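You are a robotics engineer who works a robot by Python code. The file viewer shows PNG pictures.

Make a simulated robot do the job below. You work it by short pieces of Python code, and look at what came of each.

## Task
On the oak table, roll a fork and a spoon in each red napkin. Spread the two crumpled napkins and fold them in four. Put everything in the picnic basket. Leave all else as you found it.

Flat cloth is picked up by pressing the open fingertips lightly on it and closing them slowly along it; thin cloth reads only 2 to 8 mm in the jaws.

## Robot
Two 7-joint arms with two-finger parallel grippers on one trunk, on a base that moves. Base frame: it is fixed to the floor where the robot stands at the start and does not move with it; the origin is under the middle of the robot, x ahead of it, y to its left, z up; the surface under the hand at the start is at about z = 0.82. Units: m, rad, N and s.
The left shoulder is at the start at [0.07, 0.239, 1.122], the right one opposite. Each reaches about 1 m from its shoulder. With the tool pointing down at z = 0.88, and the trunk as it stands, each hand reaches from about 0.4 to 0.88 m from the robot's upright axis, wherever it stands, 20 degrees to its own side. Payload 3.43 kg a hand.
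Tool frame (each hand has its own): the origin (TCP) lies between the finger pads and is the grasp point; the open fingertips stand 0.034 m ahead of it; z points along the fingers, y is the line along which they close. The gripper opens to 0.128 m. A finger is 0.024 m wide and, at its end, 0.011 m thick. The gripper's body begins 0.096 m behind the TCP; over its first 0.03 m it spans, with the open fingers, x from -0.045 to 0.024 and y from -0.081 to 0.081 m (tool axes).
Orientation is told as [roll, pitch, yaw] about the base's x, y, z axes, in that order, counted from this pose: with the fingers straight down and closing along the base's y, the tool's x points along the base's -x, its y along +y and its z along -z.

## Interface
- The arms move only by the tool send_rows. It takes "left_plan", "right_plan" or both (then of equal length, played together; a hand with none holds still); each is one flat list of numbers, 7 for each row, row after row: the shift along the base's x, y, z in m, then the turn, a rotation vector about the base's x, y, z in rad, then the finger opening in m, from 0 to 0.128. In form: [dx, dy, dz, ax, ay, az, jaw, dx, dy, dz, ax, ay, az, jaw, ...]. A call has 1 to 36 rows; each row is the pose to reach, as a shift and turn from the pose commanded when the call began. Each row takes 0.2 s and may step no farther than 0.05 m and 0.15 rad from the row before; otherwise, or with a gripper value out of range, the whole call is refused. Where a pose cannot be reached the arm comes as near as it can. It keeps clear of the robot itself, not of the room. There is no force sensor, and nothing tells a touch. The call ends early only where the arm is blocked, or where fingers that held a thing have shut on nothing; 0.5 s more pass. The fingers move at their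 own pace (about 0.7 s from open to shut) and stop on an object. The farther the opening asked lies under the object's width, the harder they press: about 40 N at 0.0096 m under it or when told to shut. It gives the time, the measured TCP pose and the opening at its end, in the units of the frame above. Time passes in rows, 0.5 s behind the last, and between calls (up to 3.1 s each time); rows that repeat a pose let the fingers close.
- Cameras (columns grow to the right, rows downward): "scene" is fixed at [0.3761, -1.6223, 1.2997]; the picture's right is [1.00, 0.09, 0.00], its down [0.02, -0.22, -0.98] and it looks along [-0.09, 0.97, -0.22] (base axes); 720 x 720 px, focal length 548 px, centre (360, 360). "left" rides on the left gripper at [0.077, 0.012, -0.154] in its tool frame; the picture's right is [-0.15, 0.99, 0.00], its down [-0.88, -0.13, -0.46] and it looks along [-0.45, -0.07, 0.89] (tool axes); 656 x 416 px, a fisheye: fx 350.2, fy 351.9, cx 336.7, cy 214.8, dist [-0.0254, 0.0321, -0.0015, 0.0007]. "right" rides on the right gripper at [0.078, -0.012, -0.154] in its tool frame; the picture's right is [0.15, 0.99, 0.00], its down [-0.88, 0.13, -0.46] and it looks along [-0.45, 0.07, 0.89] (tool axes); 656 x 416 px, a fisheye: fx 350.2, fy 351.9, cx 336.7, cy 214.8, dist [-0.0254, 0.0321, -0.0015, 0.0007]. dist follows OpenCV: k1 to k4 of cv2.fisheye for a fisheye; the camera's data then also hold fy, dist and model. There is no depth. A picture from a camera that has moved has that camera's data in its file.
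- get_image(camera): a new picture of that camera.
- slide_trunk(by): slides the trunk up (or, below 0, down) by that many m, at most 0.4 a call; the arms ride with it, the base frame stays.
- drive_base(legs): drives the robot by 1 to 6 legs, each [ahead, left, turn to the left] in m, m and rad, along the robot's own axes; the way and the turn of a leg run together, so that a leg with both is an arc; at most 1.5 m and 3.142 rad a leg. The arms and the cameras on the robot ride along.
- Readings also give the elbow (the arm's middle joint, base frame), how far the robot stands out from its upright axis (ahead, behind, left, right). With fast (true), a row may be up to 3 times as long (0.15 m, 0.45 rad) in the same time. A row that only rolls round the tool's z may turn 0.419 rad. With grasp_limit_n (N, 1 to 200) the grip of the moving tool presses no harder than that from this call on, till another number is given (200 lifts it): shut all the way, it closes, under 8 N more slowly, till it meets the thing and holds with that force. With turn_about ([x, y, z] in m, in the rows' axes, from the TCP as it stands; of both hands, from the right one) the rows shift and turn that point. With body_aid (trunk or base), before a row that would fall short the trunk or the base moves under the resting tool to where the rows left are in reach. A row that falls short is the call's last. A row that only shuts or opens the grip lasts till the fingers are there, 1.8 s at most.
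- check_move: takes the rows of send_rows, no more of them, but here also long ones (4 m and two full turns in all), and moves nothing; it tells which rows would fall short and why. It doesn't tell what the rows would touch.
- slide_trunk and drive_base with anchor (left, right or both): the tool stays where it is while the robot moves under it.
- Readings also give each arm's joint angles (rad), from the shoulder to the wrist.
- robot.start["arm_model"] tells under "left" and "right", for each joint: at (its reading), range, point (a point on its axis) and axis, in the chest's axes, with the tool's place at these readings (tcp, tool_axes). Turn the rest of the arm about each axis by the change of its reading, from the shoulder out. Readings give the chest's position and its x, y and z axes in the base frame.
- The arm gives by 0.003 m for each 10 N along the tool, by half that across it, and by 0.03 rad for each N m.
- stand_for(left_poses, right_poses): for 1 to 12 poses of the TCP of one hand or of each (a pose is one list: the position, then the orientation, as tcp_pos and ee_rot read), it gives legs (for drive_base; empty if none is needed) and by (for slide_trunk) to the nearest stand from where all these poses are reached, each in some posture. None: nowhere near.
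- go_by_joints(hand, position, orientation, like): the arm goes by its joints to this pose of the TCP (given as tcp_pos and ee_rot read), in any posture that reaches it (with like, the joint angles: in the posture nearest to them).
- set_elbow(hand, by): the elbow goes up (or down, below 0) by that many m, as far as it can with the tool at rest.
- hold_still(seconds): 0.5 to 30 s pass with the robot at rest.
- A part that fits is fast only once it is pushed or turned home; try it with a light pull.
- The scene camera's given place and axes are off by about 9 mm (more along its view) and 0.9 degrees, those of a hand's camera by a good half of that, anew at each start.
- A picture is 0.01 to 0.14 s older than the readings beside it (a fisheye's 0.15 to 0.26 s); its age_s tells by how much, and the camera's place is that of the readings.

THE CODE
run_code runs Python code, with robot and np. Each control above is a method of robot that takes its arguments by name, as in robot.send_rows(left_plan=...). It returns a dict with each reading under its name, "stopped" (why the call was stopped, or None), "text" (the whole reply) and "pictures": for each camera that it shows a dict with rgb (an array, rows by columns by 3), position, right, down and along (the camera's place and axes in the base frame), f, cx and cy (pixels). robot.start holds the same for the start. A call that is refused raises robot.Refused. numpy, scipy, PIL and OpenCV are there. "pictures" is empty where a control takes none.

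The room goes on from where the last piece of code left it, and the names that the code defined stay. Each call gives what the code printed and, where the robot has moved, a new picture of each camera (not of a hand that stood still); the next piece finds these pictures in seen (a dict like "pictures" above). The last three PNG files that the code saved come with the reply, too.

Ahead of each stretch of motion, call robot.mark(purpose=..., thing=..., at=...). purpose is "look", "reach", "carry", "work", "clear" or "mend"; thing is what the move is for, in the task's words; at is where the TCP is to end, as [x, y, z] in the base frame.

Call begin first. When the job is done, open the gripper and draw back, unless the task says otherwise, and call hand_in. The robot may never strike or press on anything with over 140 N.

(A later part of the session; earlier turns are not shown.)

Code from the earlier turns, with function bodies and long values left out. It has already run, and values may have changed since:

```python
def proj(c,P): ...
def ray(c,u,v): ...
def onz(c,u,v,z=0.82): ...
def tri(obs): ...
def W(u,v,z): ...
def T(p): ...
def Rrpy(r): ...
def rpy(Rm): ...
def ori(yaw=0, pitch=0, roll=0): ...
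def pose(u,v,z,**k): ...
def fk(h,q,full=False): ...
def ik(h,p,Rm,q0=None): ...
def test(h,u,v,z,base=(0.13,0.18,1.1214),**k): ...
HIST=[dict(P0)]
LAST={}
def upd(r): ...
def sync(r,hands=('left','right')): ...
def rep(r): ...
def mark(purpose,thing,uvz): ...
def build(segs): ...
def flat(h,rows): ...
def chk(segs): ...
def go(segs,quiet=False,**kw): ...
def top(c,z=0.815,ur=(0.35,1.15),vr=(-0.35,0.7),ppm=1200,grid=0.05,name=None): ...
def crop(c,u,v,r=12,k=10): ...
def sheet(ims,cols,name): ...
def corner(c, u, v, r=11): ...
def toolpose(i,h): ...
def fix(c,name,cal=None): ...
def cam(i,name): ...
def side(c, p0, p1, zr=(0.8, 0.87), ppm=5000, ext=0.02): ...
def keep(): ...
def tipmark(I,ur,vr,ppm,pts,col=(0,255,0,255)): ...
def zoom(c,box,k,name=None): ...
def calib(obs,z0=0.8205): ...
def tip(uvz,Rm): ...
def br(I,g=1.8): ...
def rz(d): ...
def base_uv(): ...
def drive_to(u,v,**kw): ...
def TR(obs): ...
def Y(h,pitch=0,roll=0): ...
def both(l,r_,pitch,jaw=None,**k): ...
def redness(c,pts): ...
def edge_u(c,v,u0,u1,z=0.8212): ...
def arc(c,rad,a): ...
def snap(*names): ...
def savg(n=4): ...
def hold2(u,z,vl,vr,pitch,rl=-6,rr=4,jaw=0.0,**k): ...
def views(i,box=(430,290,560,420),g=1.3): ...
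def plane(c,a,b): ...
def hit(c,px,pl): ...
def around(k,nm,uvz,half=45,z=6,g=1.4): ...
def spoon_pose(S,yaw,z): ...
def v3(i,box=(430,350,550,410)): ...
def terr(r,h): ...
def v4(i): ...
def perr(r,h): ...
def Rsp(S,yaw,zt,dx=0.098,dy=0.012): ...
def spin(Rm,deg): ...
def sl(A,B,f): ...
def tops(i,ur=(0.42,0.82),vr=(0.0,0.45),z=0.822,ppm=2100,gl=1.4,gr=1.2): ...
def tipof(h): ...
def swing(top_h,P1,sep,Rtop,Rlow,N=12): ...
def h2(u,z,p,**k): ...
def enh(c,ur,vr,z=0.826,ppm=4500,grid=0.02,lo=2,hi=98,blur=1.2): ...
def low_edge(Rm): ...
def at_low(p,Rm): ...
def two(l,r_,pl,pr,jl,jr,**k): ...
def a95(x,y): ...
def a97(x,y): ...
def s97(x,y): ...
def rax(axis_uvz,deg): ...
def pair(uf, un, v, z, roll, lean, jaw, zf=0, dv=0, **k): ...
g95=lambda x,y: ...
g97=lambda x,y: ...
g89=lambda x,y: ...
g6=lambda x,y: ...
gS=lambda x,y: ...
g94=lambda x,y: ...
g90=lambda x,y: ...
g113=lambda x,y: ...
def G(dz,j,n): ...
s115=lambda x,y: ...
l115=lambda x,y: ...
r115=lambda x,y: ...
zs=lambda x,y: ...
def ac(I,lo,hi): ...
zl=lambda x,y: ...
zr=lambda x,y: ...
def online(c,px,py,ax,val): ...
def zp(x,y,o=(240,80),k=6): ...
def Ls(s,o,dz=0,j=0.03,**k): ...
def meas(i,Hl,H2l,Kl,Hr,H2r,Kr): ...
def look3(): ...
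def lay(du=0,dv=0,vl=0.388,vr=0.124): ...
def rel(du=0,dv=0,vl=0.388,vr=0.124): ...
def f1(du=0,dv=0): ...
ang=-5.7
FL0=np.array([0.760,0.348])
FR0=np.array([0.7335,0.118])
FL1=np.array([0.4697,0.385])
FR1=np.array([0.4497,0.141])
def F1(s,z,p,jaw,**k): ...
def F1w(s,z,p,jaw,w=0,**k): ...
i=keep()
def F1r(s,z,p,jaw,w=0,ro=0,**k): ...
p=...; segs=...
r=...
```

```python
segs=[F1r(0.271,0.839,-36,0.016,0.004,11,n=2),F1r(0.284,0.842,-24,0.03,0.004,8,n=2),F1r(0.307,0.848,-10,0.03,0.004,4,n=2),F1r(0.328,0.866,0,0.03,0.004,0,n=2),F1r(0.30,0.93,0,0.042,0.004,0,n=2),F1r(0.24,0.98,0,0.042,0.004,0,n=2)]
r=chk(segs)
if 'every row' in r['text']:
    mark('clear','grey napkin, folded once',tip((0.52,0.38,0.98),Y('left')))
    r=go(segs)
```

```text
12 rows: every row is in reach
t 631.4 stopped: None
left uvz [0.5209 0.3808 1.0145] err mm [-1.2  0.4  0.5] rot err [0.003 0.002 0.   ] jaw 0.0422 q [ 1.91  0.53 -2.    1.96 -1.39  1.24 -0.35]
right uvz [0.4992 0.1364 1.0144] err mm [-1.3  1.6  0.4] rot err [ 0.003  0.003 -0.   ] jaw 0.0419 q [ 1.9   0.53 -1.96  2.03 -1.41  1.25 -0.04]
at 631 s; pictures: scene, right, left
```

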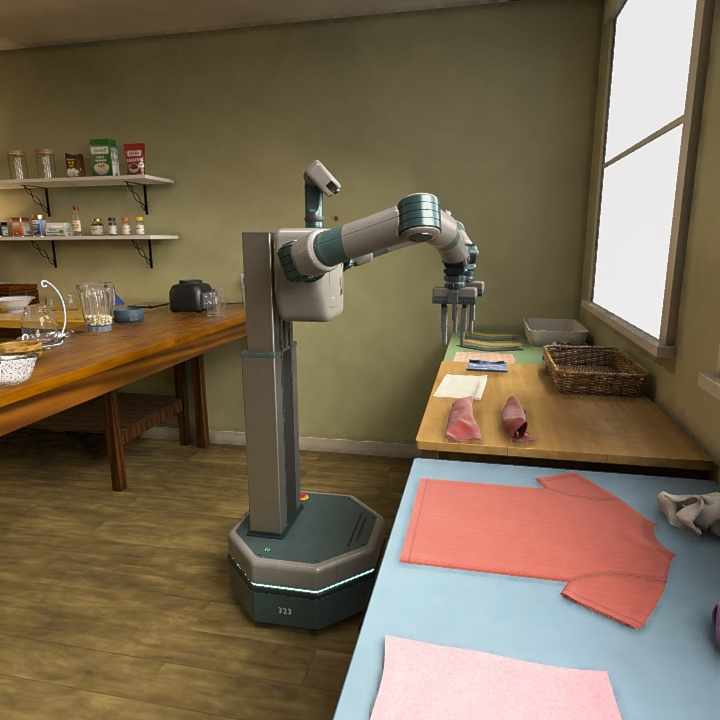

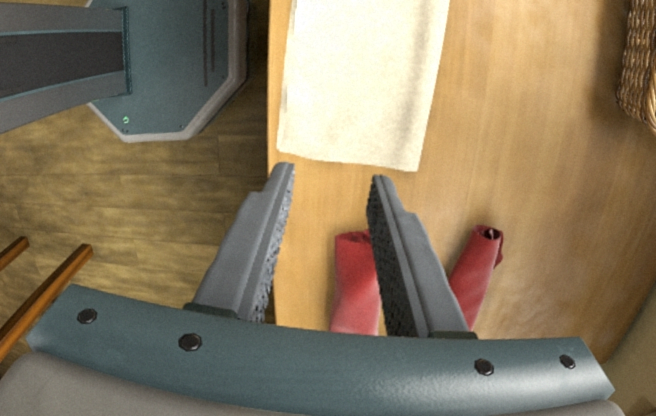

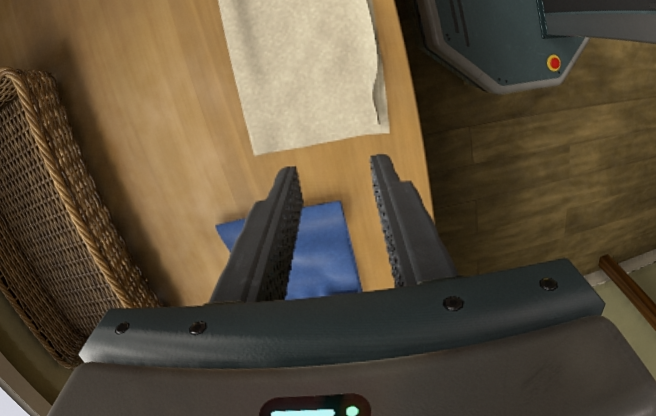

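```python
snap('left','right','scene'); i=keep(); print(i)
tops(i,ur=(0.40,0.70),vr=(0.04,0.47),z=0.823,ppm=2200,gl=1.1,gr=1.0)
br(zoom(HIST[i]['scene'],(425,350,545,420),10),1.0).save('/tmp/e.png')
```

```text
134
at 631 s; pictures: b.png, e.png
```

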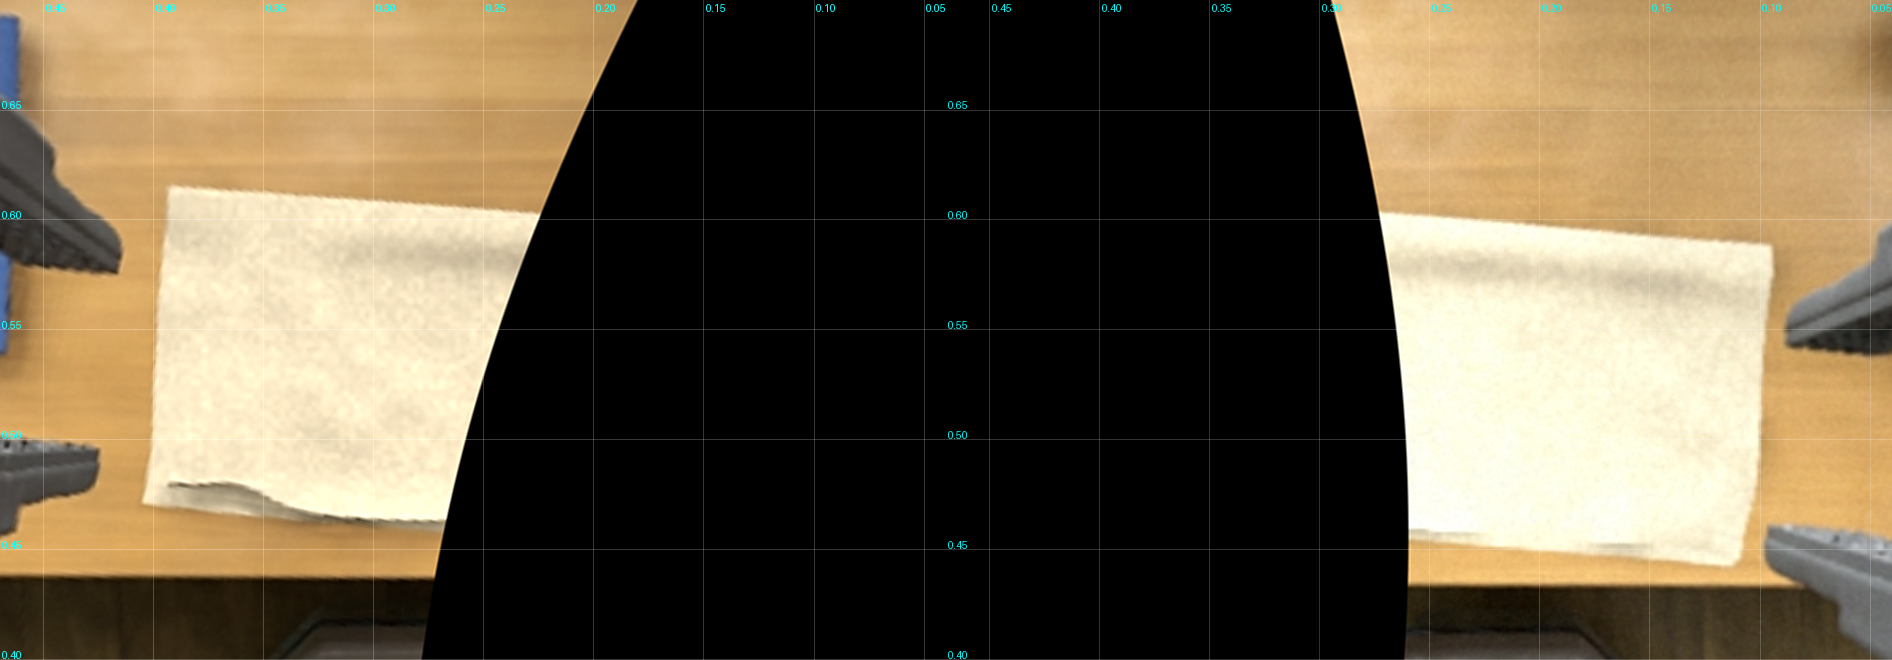

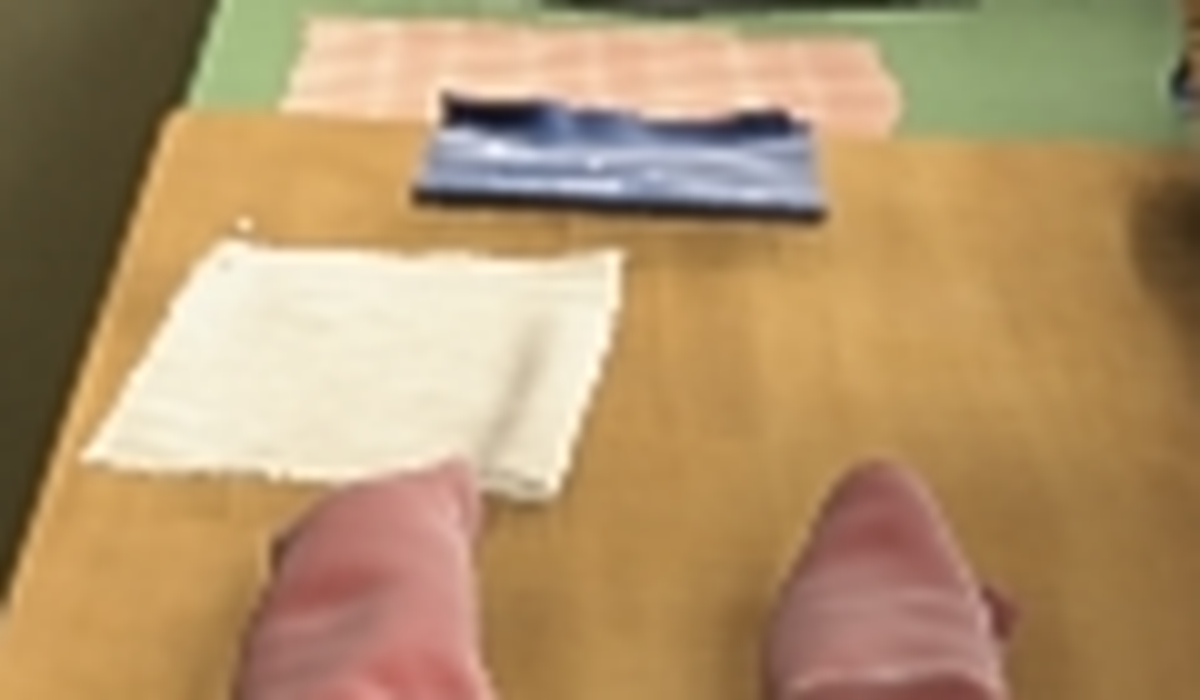

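```python
ang2=-5.0
GF0=np.array([0.568,0.0955]); GN0=np.array([0.463,0.1045]); GF1=np.array([0.595,0.3945]); GN1=np.array([0.490,0.403])
def F2(s,z,roll,jaw,w=0,lean=3,**k):
    a=spin(ori(yaw=180,pitch=lean,roll=roll),ang2); b=spin(ori(yaw=0,pitch=-lean,roll=roll),ang2)
    f=s/0.30; e=np.array([0.996,-0.087])*w/2
    l=GF0+(GF1-GF0)*f+e; r_=GN0+(GN1-GN0)*f-e
    return dict(left=(tip((*l,z),a),a,jaw),right=(tip((*r_,z),b),b,jaw),**k)
a=ori(yaw=160,pitch=2); b=ori(yaw=-15,pitch=-2)
segs=[dict(left=(tip((0.60,0.25,0.95),a),a,0.042),right=(tip((0.465,0.12,0.93),b),b,0.042),n=6),
      F2(0.013,0.87,0,0.042,w=0.006,n=4)]
rest=[F2(0.013,0.8175,0,0.042,n=3),F2(0.034,0.8175,0,0,n=3),F2(0.066,0.892,-3,0,n=2),F2(0.15,0.926,-11,0,n=2),F2(0.242,0.876,-23,0,n=3),F2(0.268,0.839,-34,0,n=2),F2(0.33,0.866,0,0.03,n=4)]
r=chk(segs+rest)
if 'every row' in r['text']:
    mark('reach','grey napkin, right end',tip((0.571,0.129,0.8175),ori(yaw=175)))
    r=go(segs)
```

```text
36 rows: every row is in reach
t 635.2 stopped: None
left uvz [0.5725 0.1076 0.9042] err mm [-1.5 -0.4  0.2] rot err [0.003 0.001 0.002] jaw 0.0422 q [ 1.69 -0.16 -2.07  1.22 -1.21  1.16  1.17]
right uvz [0.4587 0.1188 0.904 ] err mm [-0.7  1.   0. ] rot err [0.002 0.005 0.004] jaw 0.0419 q [ 1.72  0.55 -2.07  2.17 -1.76  1.16 -1.41]
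at 635 s; pictures: scene, right, left
```

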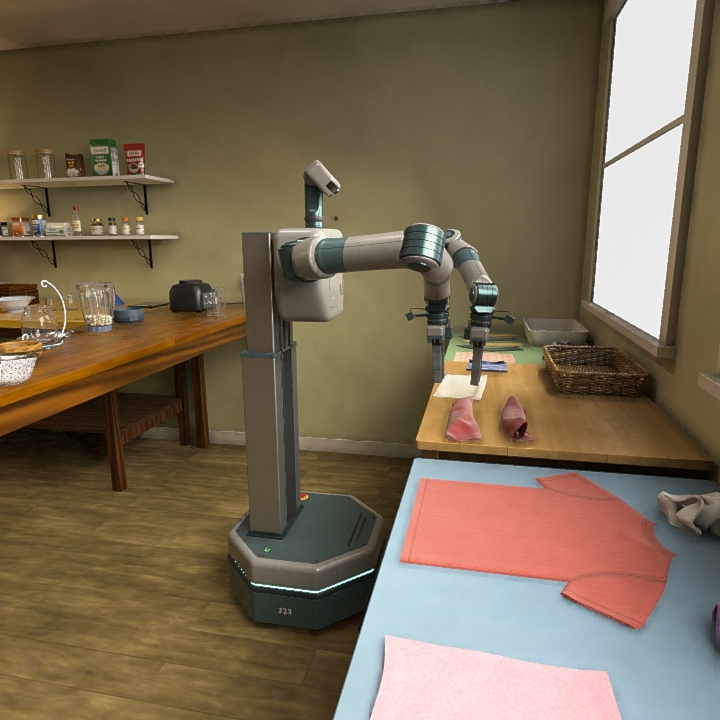

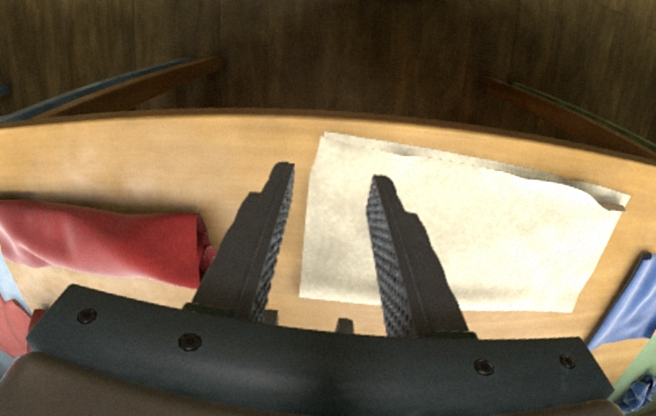

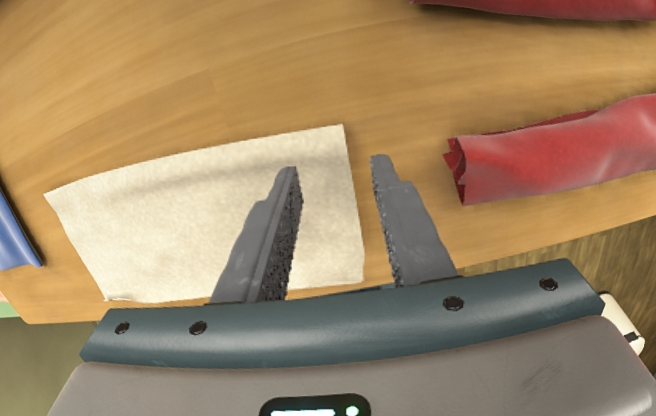

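```python
snap('left','right','scene'); i=keep(); print(i)
tops(i,ur=(0.42,0.64),vr=(0.03,0.23),z=0.823,ppm=4500,gl=1.0,gr=0.9)
```

```text
135
at 635 s; pictures: b.png
```

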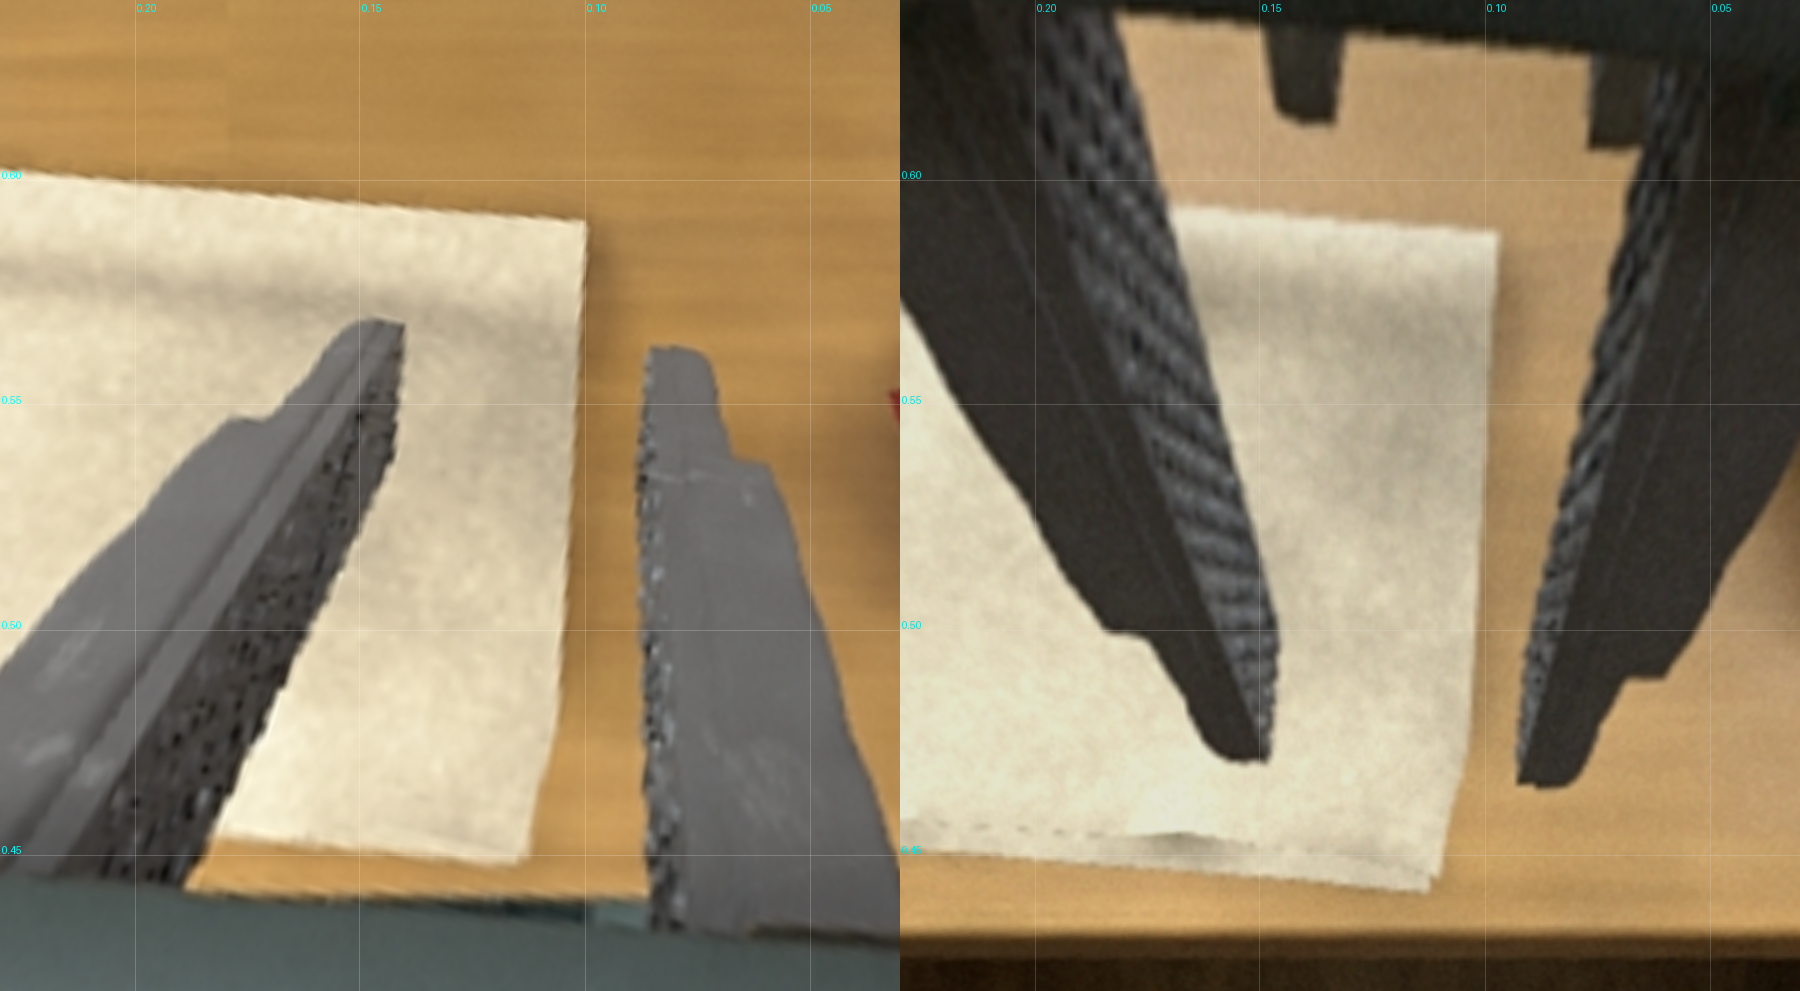

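```python
GF0=np.array([0.568,0.1005]); GN0=np.array([0.464,0.1080])
segs=[F2(0.012,0.835,0,0.042,n=2),F2(0.012,0.8175,0,0.042,n=2),F2(0.033,0.8175,0,0,n=8),F2(0.033,0.8175,0,0,n=1),F2(0.038,0.845,0,0,n=2),F2(0.055,0.875,-2,0,n=1)]
r=go(segs,grasp_limit_n=25)
```

```text
t 639.8 stopped: None
left uvz [0.5739 0.155  0.9095] err mm [-1.  -0.5  0.6] rot err [ 0.004  0.003 -0.   ] jaw 0.0023 q [ 1.73 -0.04 -2.09  1.36 -1.21  1.09  1.16]
right uvz [0.4666 0.1641 0.9086] err mm [-0.5  0.7 -0.3] rot err [0.004 0.003 0.003] jaw 0.002 q [ 1.72  0.42 -2.04  2.09 -1.71  1.19 -1.37]
at 640 s; pictures: scene, right, left
```

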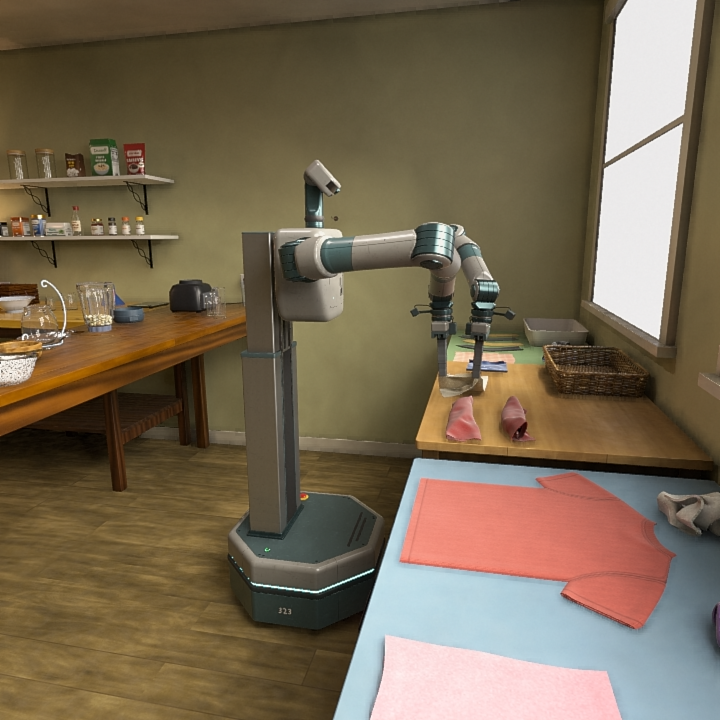

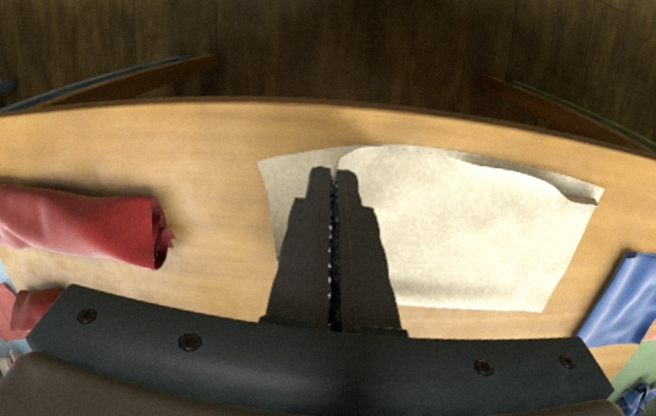

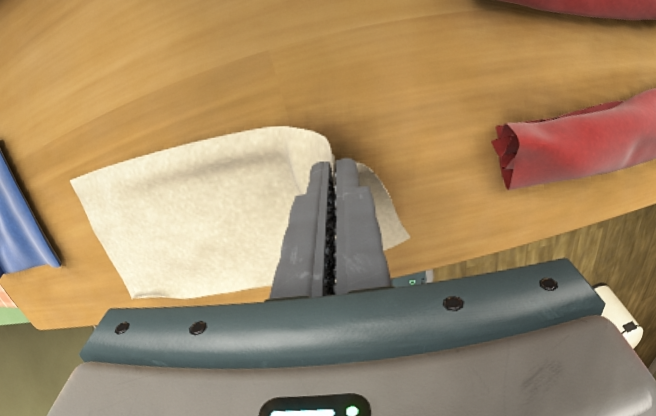

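```python
snap('left','right','scene'); i=keep(); print(i)
sheet([br(zoom(HIST[i]['left'],(240,100,440,300),4.5),1.1),br(zoom(HIST[i]['right'],(230,110,430,310),4.5),1.0)],2,'/tmp/c.png')
br(zoom(HIST[i]['scene'],(425,355,505,410),15),1.2).save('/tmp/e.png')
```

```text
136
at 640 s; pictures: c.png, e.png
```

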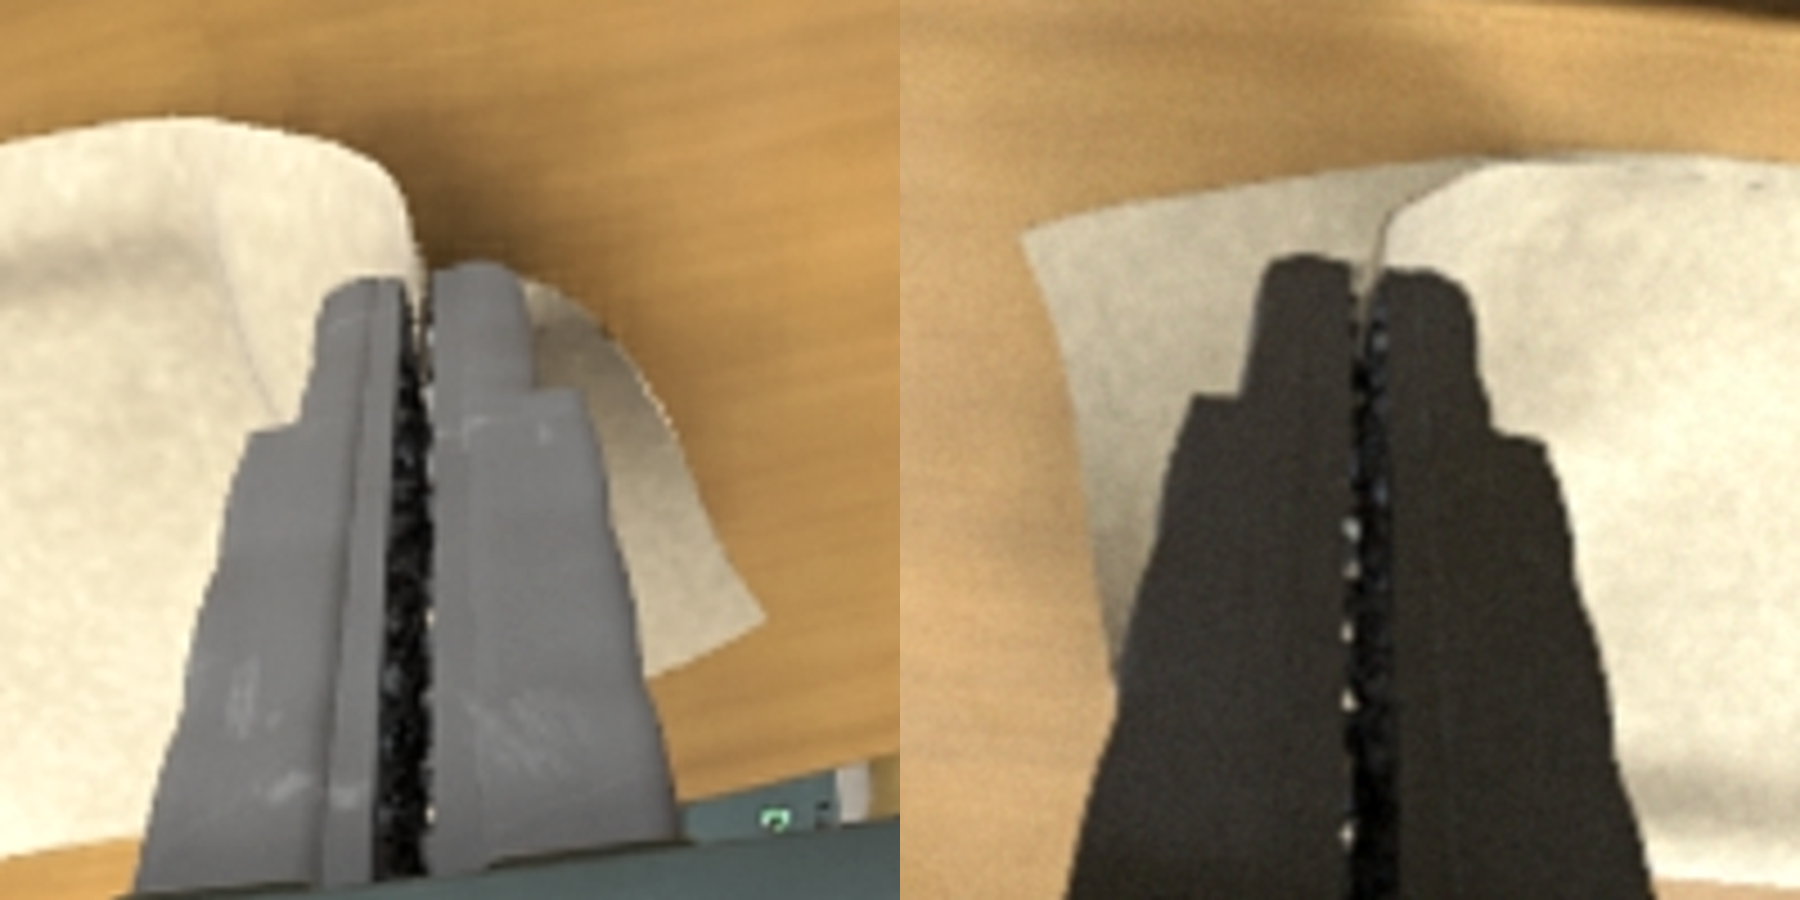

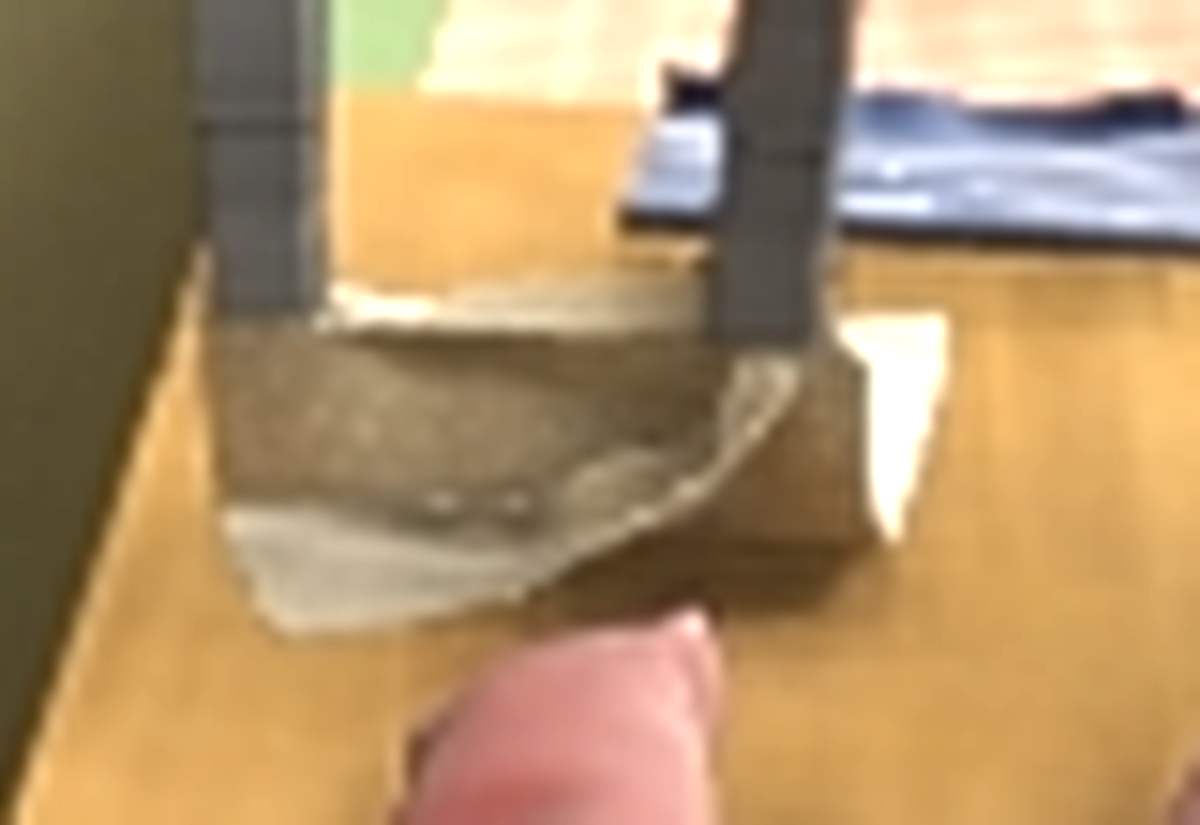

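```python
mark('mend','grey napkin, lower corner',tip((0.467,0.141,0.826),ori(yaw=-5)))
segs=[F2(0.036,0.845,0,0,n=2),F2(0.031,0.829,2,0,n=2)]
r=go(segs,grasp_limit_n=25)
```

```text
t 641.5 stopped: None
left uvz [0.5712 0.1289 0.8631] err mm [-1.2 -0.6  0.2] rot err [ 0.    -0.     0.001] jaw 0.0023 q [ 1.65 -0.16 -2.14  1.23 -1.24  1.11  1.17]
right uvz [0.464  0.1389 0.8627] err mm [-0.8  1.4 -0.2] rot err [0.002 0.003 0.004] jaw 0.002 q [ 1.63  0.51 -2.08  2.1  -1.85  1.11 -1.38]
at 641 s; pictures: scene, right, left
```

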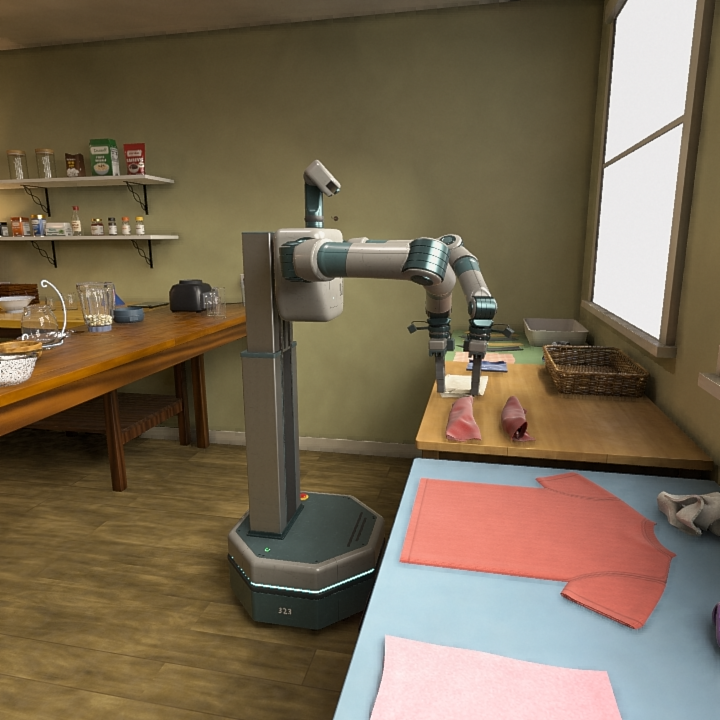

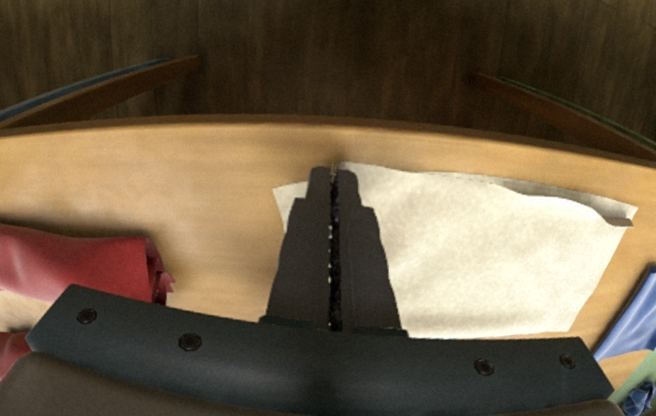

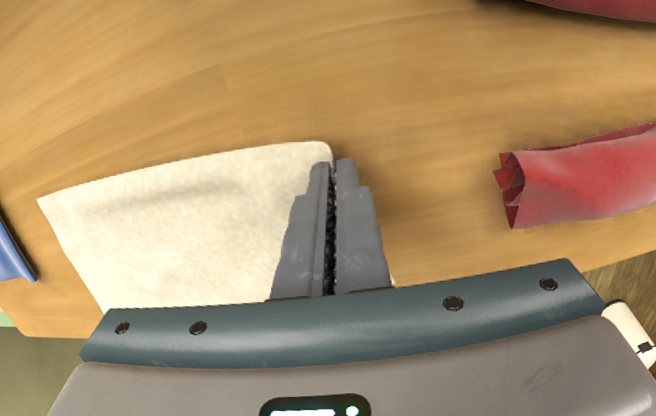

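```python
snap('left','right','scene'); i=keep(); print(i)
tops(i,ur=(0.42,0.64),vr=(0.05,0.25),z=0.8215,ppm=4500,gl=1.0,gr=1.0)
br(zoom(HIST[i]['scene'],(425,355,505,410),15),1.2).save('/tmp/e.png')
```

```text
137
at 641 s; pictures: b.png, e.png
```

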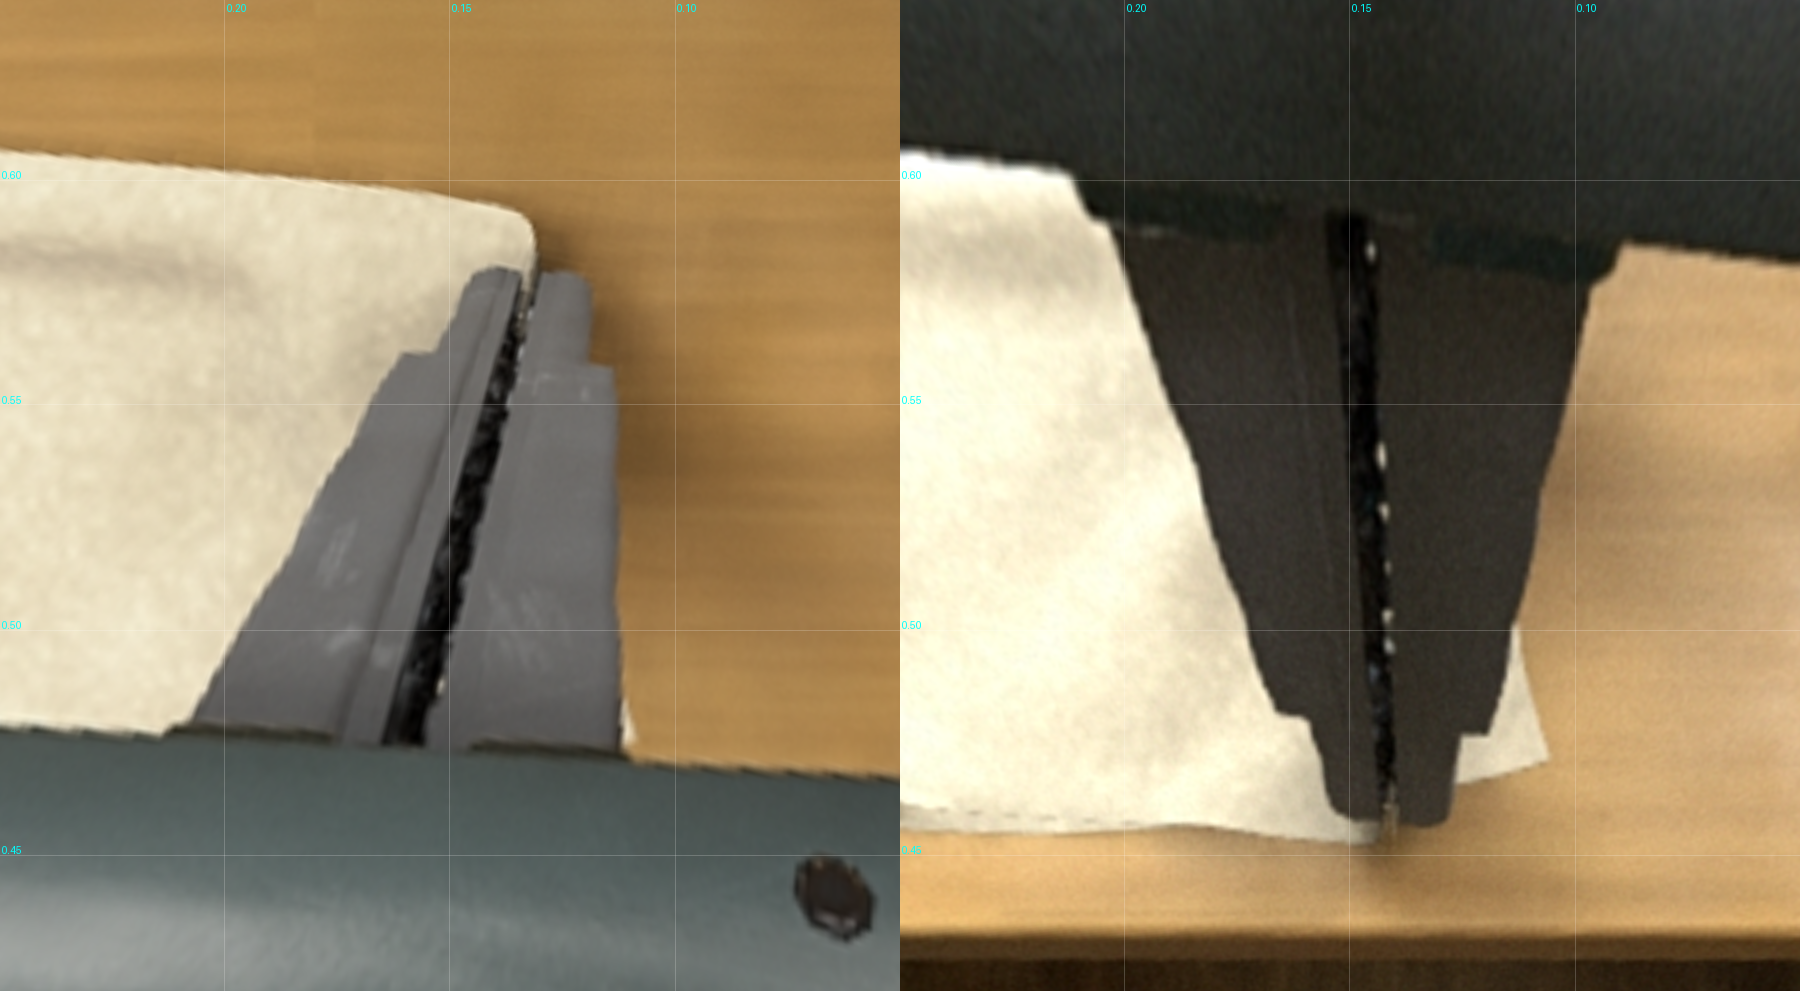

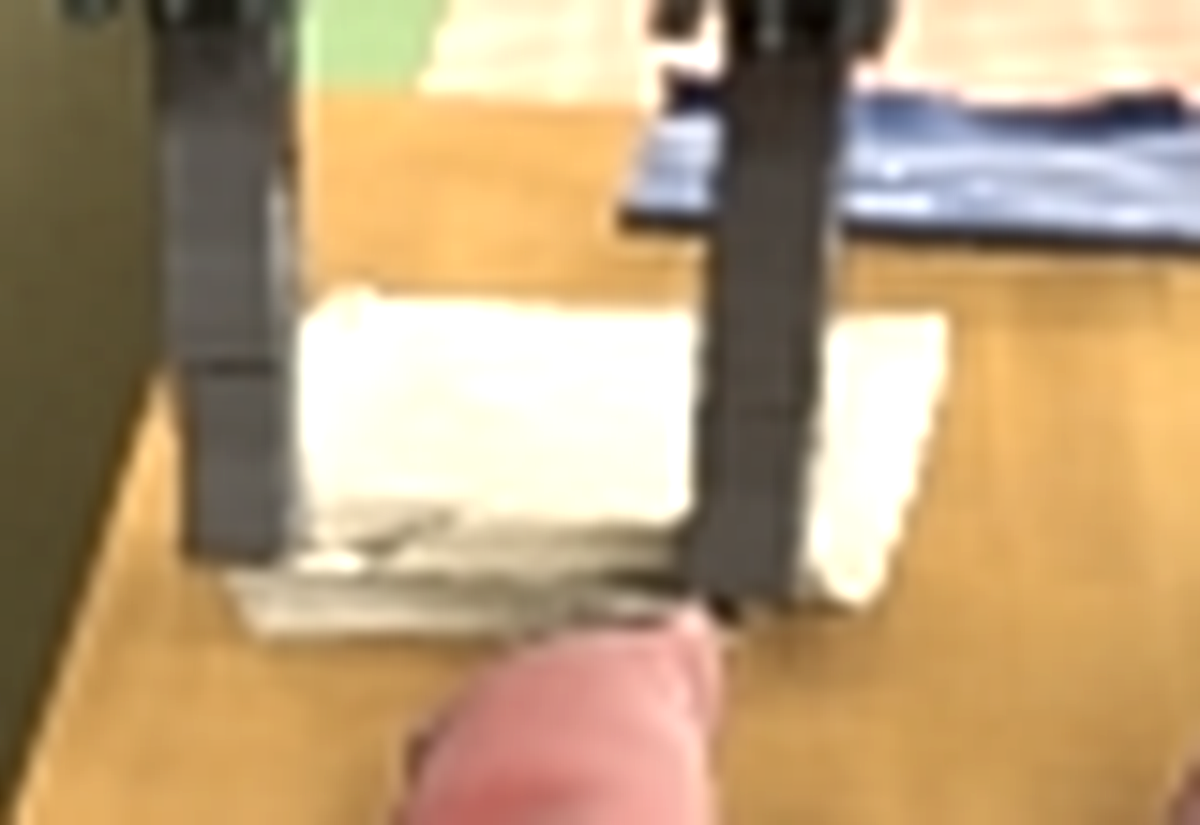

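```python
aL=spin(ori(yaw=180,pitch=12,roll=2),ang2); pL=tipof('left').copy(); pL[2]=0.831
sp=4.0; nn=np.array([-np.sin(np.radians(sp)),np.cos(np.radians(sp))]); P=np.array([0.483,0.1435])
def RS(j,z,roll,jaw=None,**k):
    b=spin(ori(yaw=0,pitch=-1,roll=roll),sp); c=P-nn*j/2
    return dict(left=(tip(pL,aL),aL,0.0),right=(tip((*c,z),b),b,j if jaw is None else jaw),**k)
segs=[RS(0,0.829,-1,n=3),RS(0,0.8225,-2,n=1),RS(0.048,0.8235,-3,n=5),RS(0.048,0.8183,5,n=2)]
r=chk(segs)
if 'every row' in r['text']: r=go(segs,grasp_limit_n=25)
```

```text
11 rows: every row is in reach
t 644.2 stopped: None
left uvz [0.577  0.1288 0.8647] err mm [-0.7 -0.3  0.5] rot err [ 0.004  0.001 -0.005] jaw 0.0023 q [ 1.57 -0.19 -2.09  1.   -1.11  1.29  0.97]
right uvz [0.4834 0.1182 0.8566] err mm [-0.9  1.6  4.4] rot err [-0.001  0.     0.003] jaw 0.0475 q [ 1.62  0.57 -2.09  2.03 -1.77  1.02 -1.71]
at 644 s; pictures: scene, right, left
```

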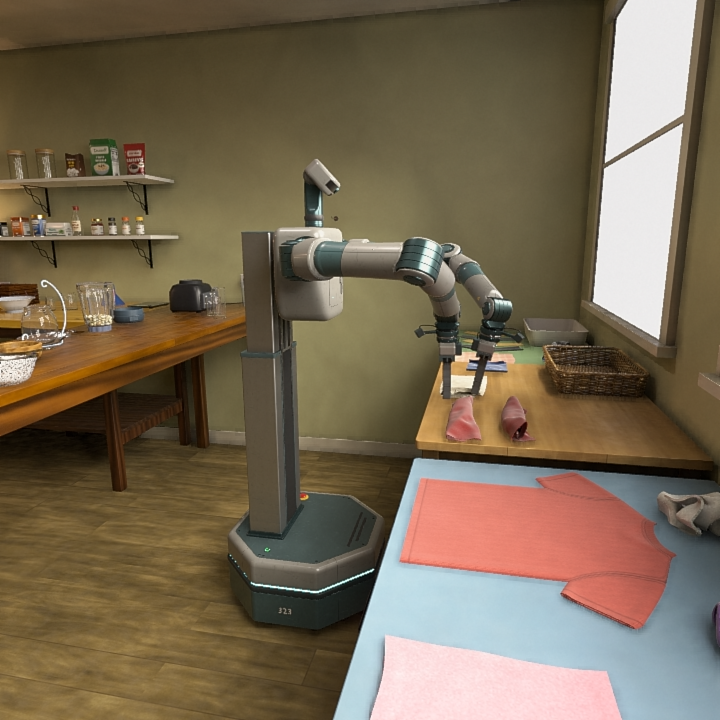

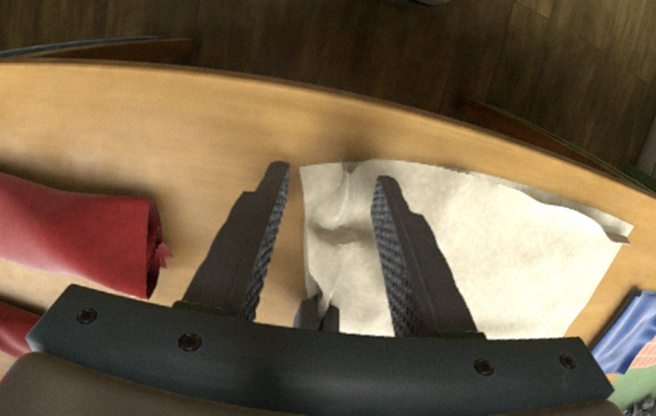

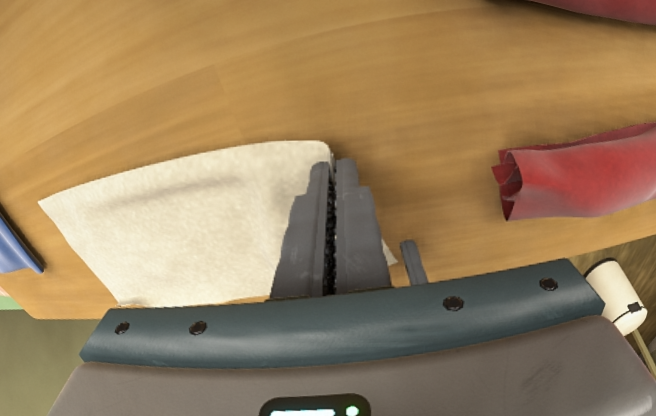

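```python
snap('right'); 
br(zoom(seen['right'] if False else LAST.get('pictures',{}).get('right',seen['right']),(250,130,450,350),5),1.0).save('/tmp/c.png')
```

```text
at 644 s; pictures: c.png
```

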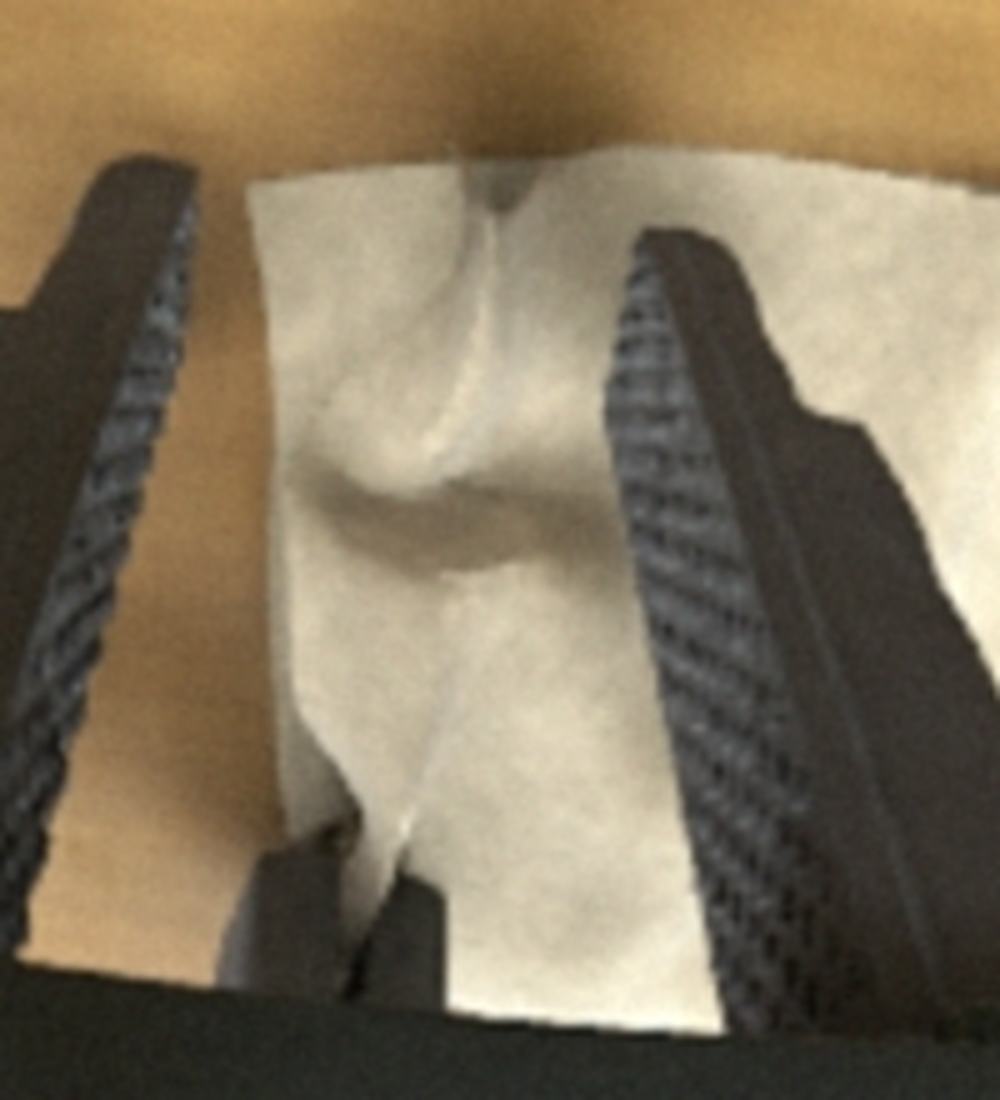

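```python
segs=[RS(0.024,0.8183,6,n=4),RS(0.0,0.8183,7,n=5),RS(0.0,0.8183,7,n=1),RS(0.0,0.832,4,n=1),F2(0.038,0.848,0,0,n=3),F2(0.048,0.866,-1,0,n=1)]
r=go(segs,grasp_limit_n=25)
```

```text
t 648.3 stopped: None
left uvz [0.5729 0.1481 0.9004] err mm [-1.2  0.1  0.5] rot err [ 0.003 -0.001 -0.003] jaw 0.0023 q [ 1.71 -0.07 -2.1   1.34 -1.23  1.1   1.17]
right uvz [0.4653 0.1569 0.8996] err mm [-1.1  1.  -0.3] rot err [0.001 0.003 0.001] jaw 0.002 q [ 1.7   0.44 -2.05  2.1  -1.74  1.17 -1.36]
at 648 s; pictures: scene, right, left
```

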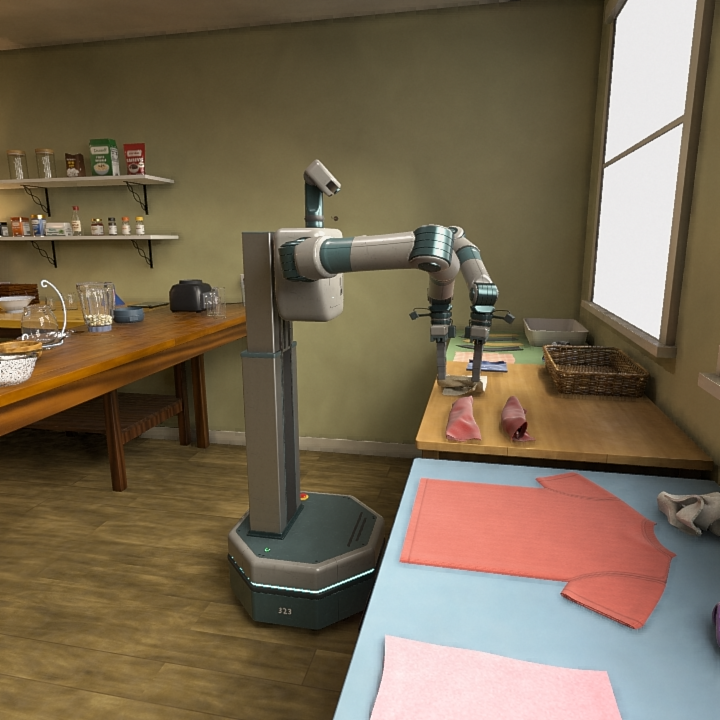

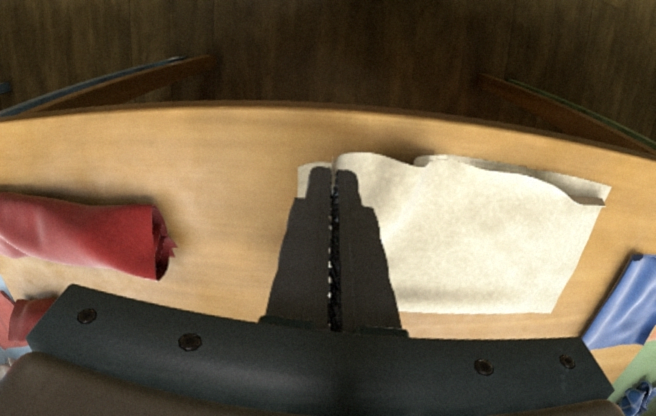

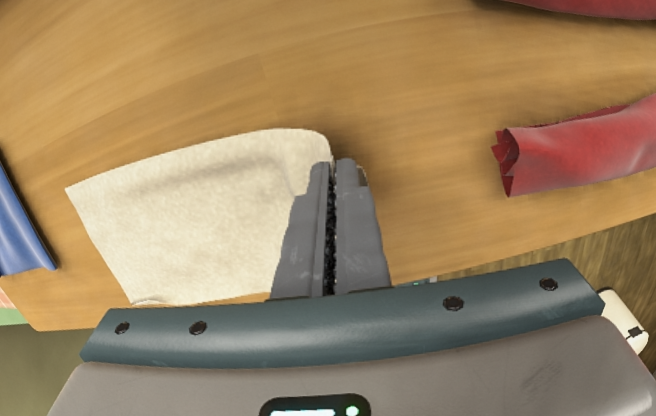

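```python
snap('left','right','scene'); i=keep(); print(i)
sheet([br(zoom(HIST[i]['left'],(240,100,440,300),4.5),1.1),br(zoom(HIST[i]['right'],(230,110,430,310),4.5),1.0)],2,'/tmp/c.png')
br(zoom(HIST[i]['scene'],(425,355,505,410),15),1.2).save('/tmp/e.png')
```

```text
138
at 648 s; pictures: c.png, e.png
```

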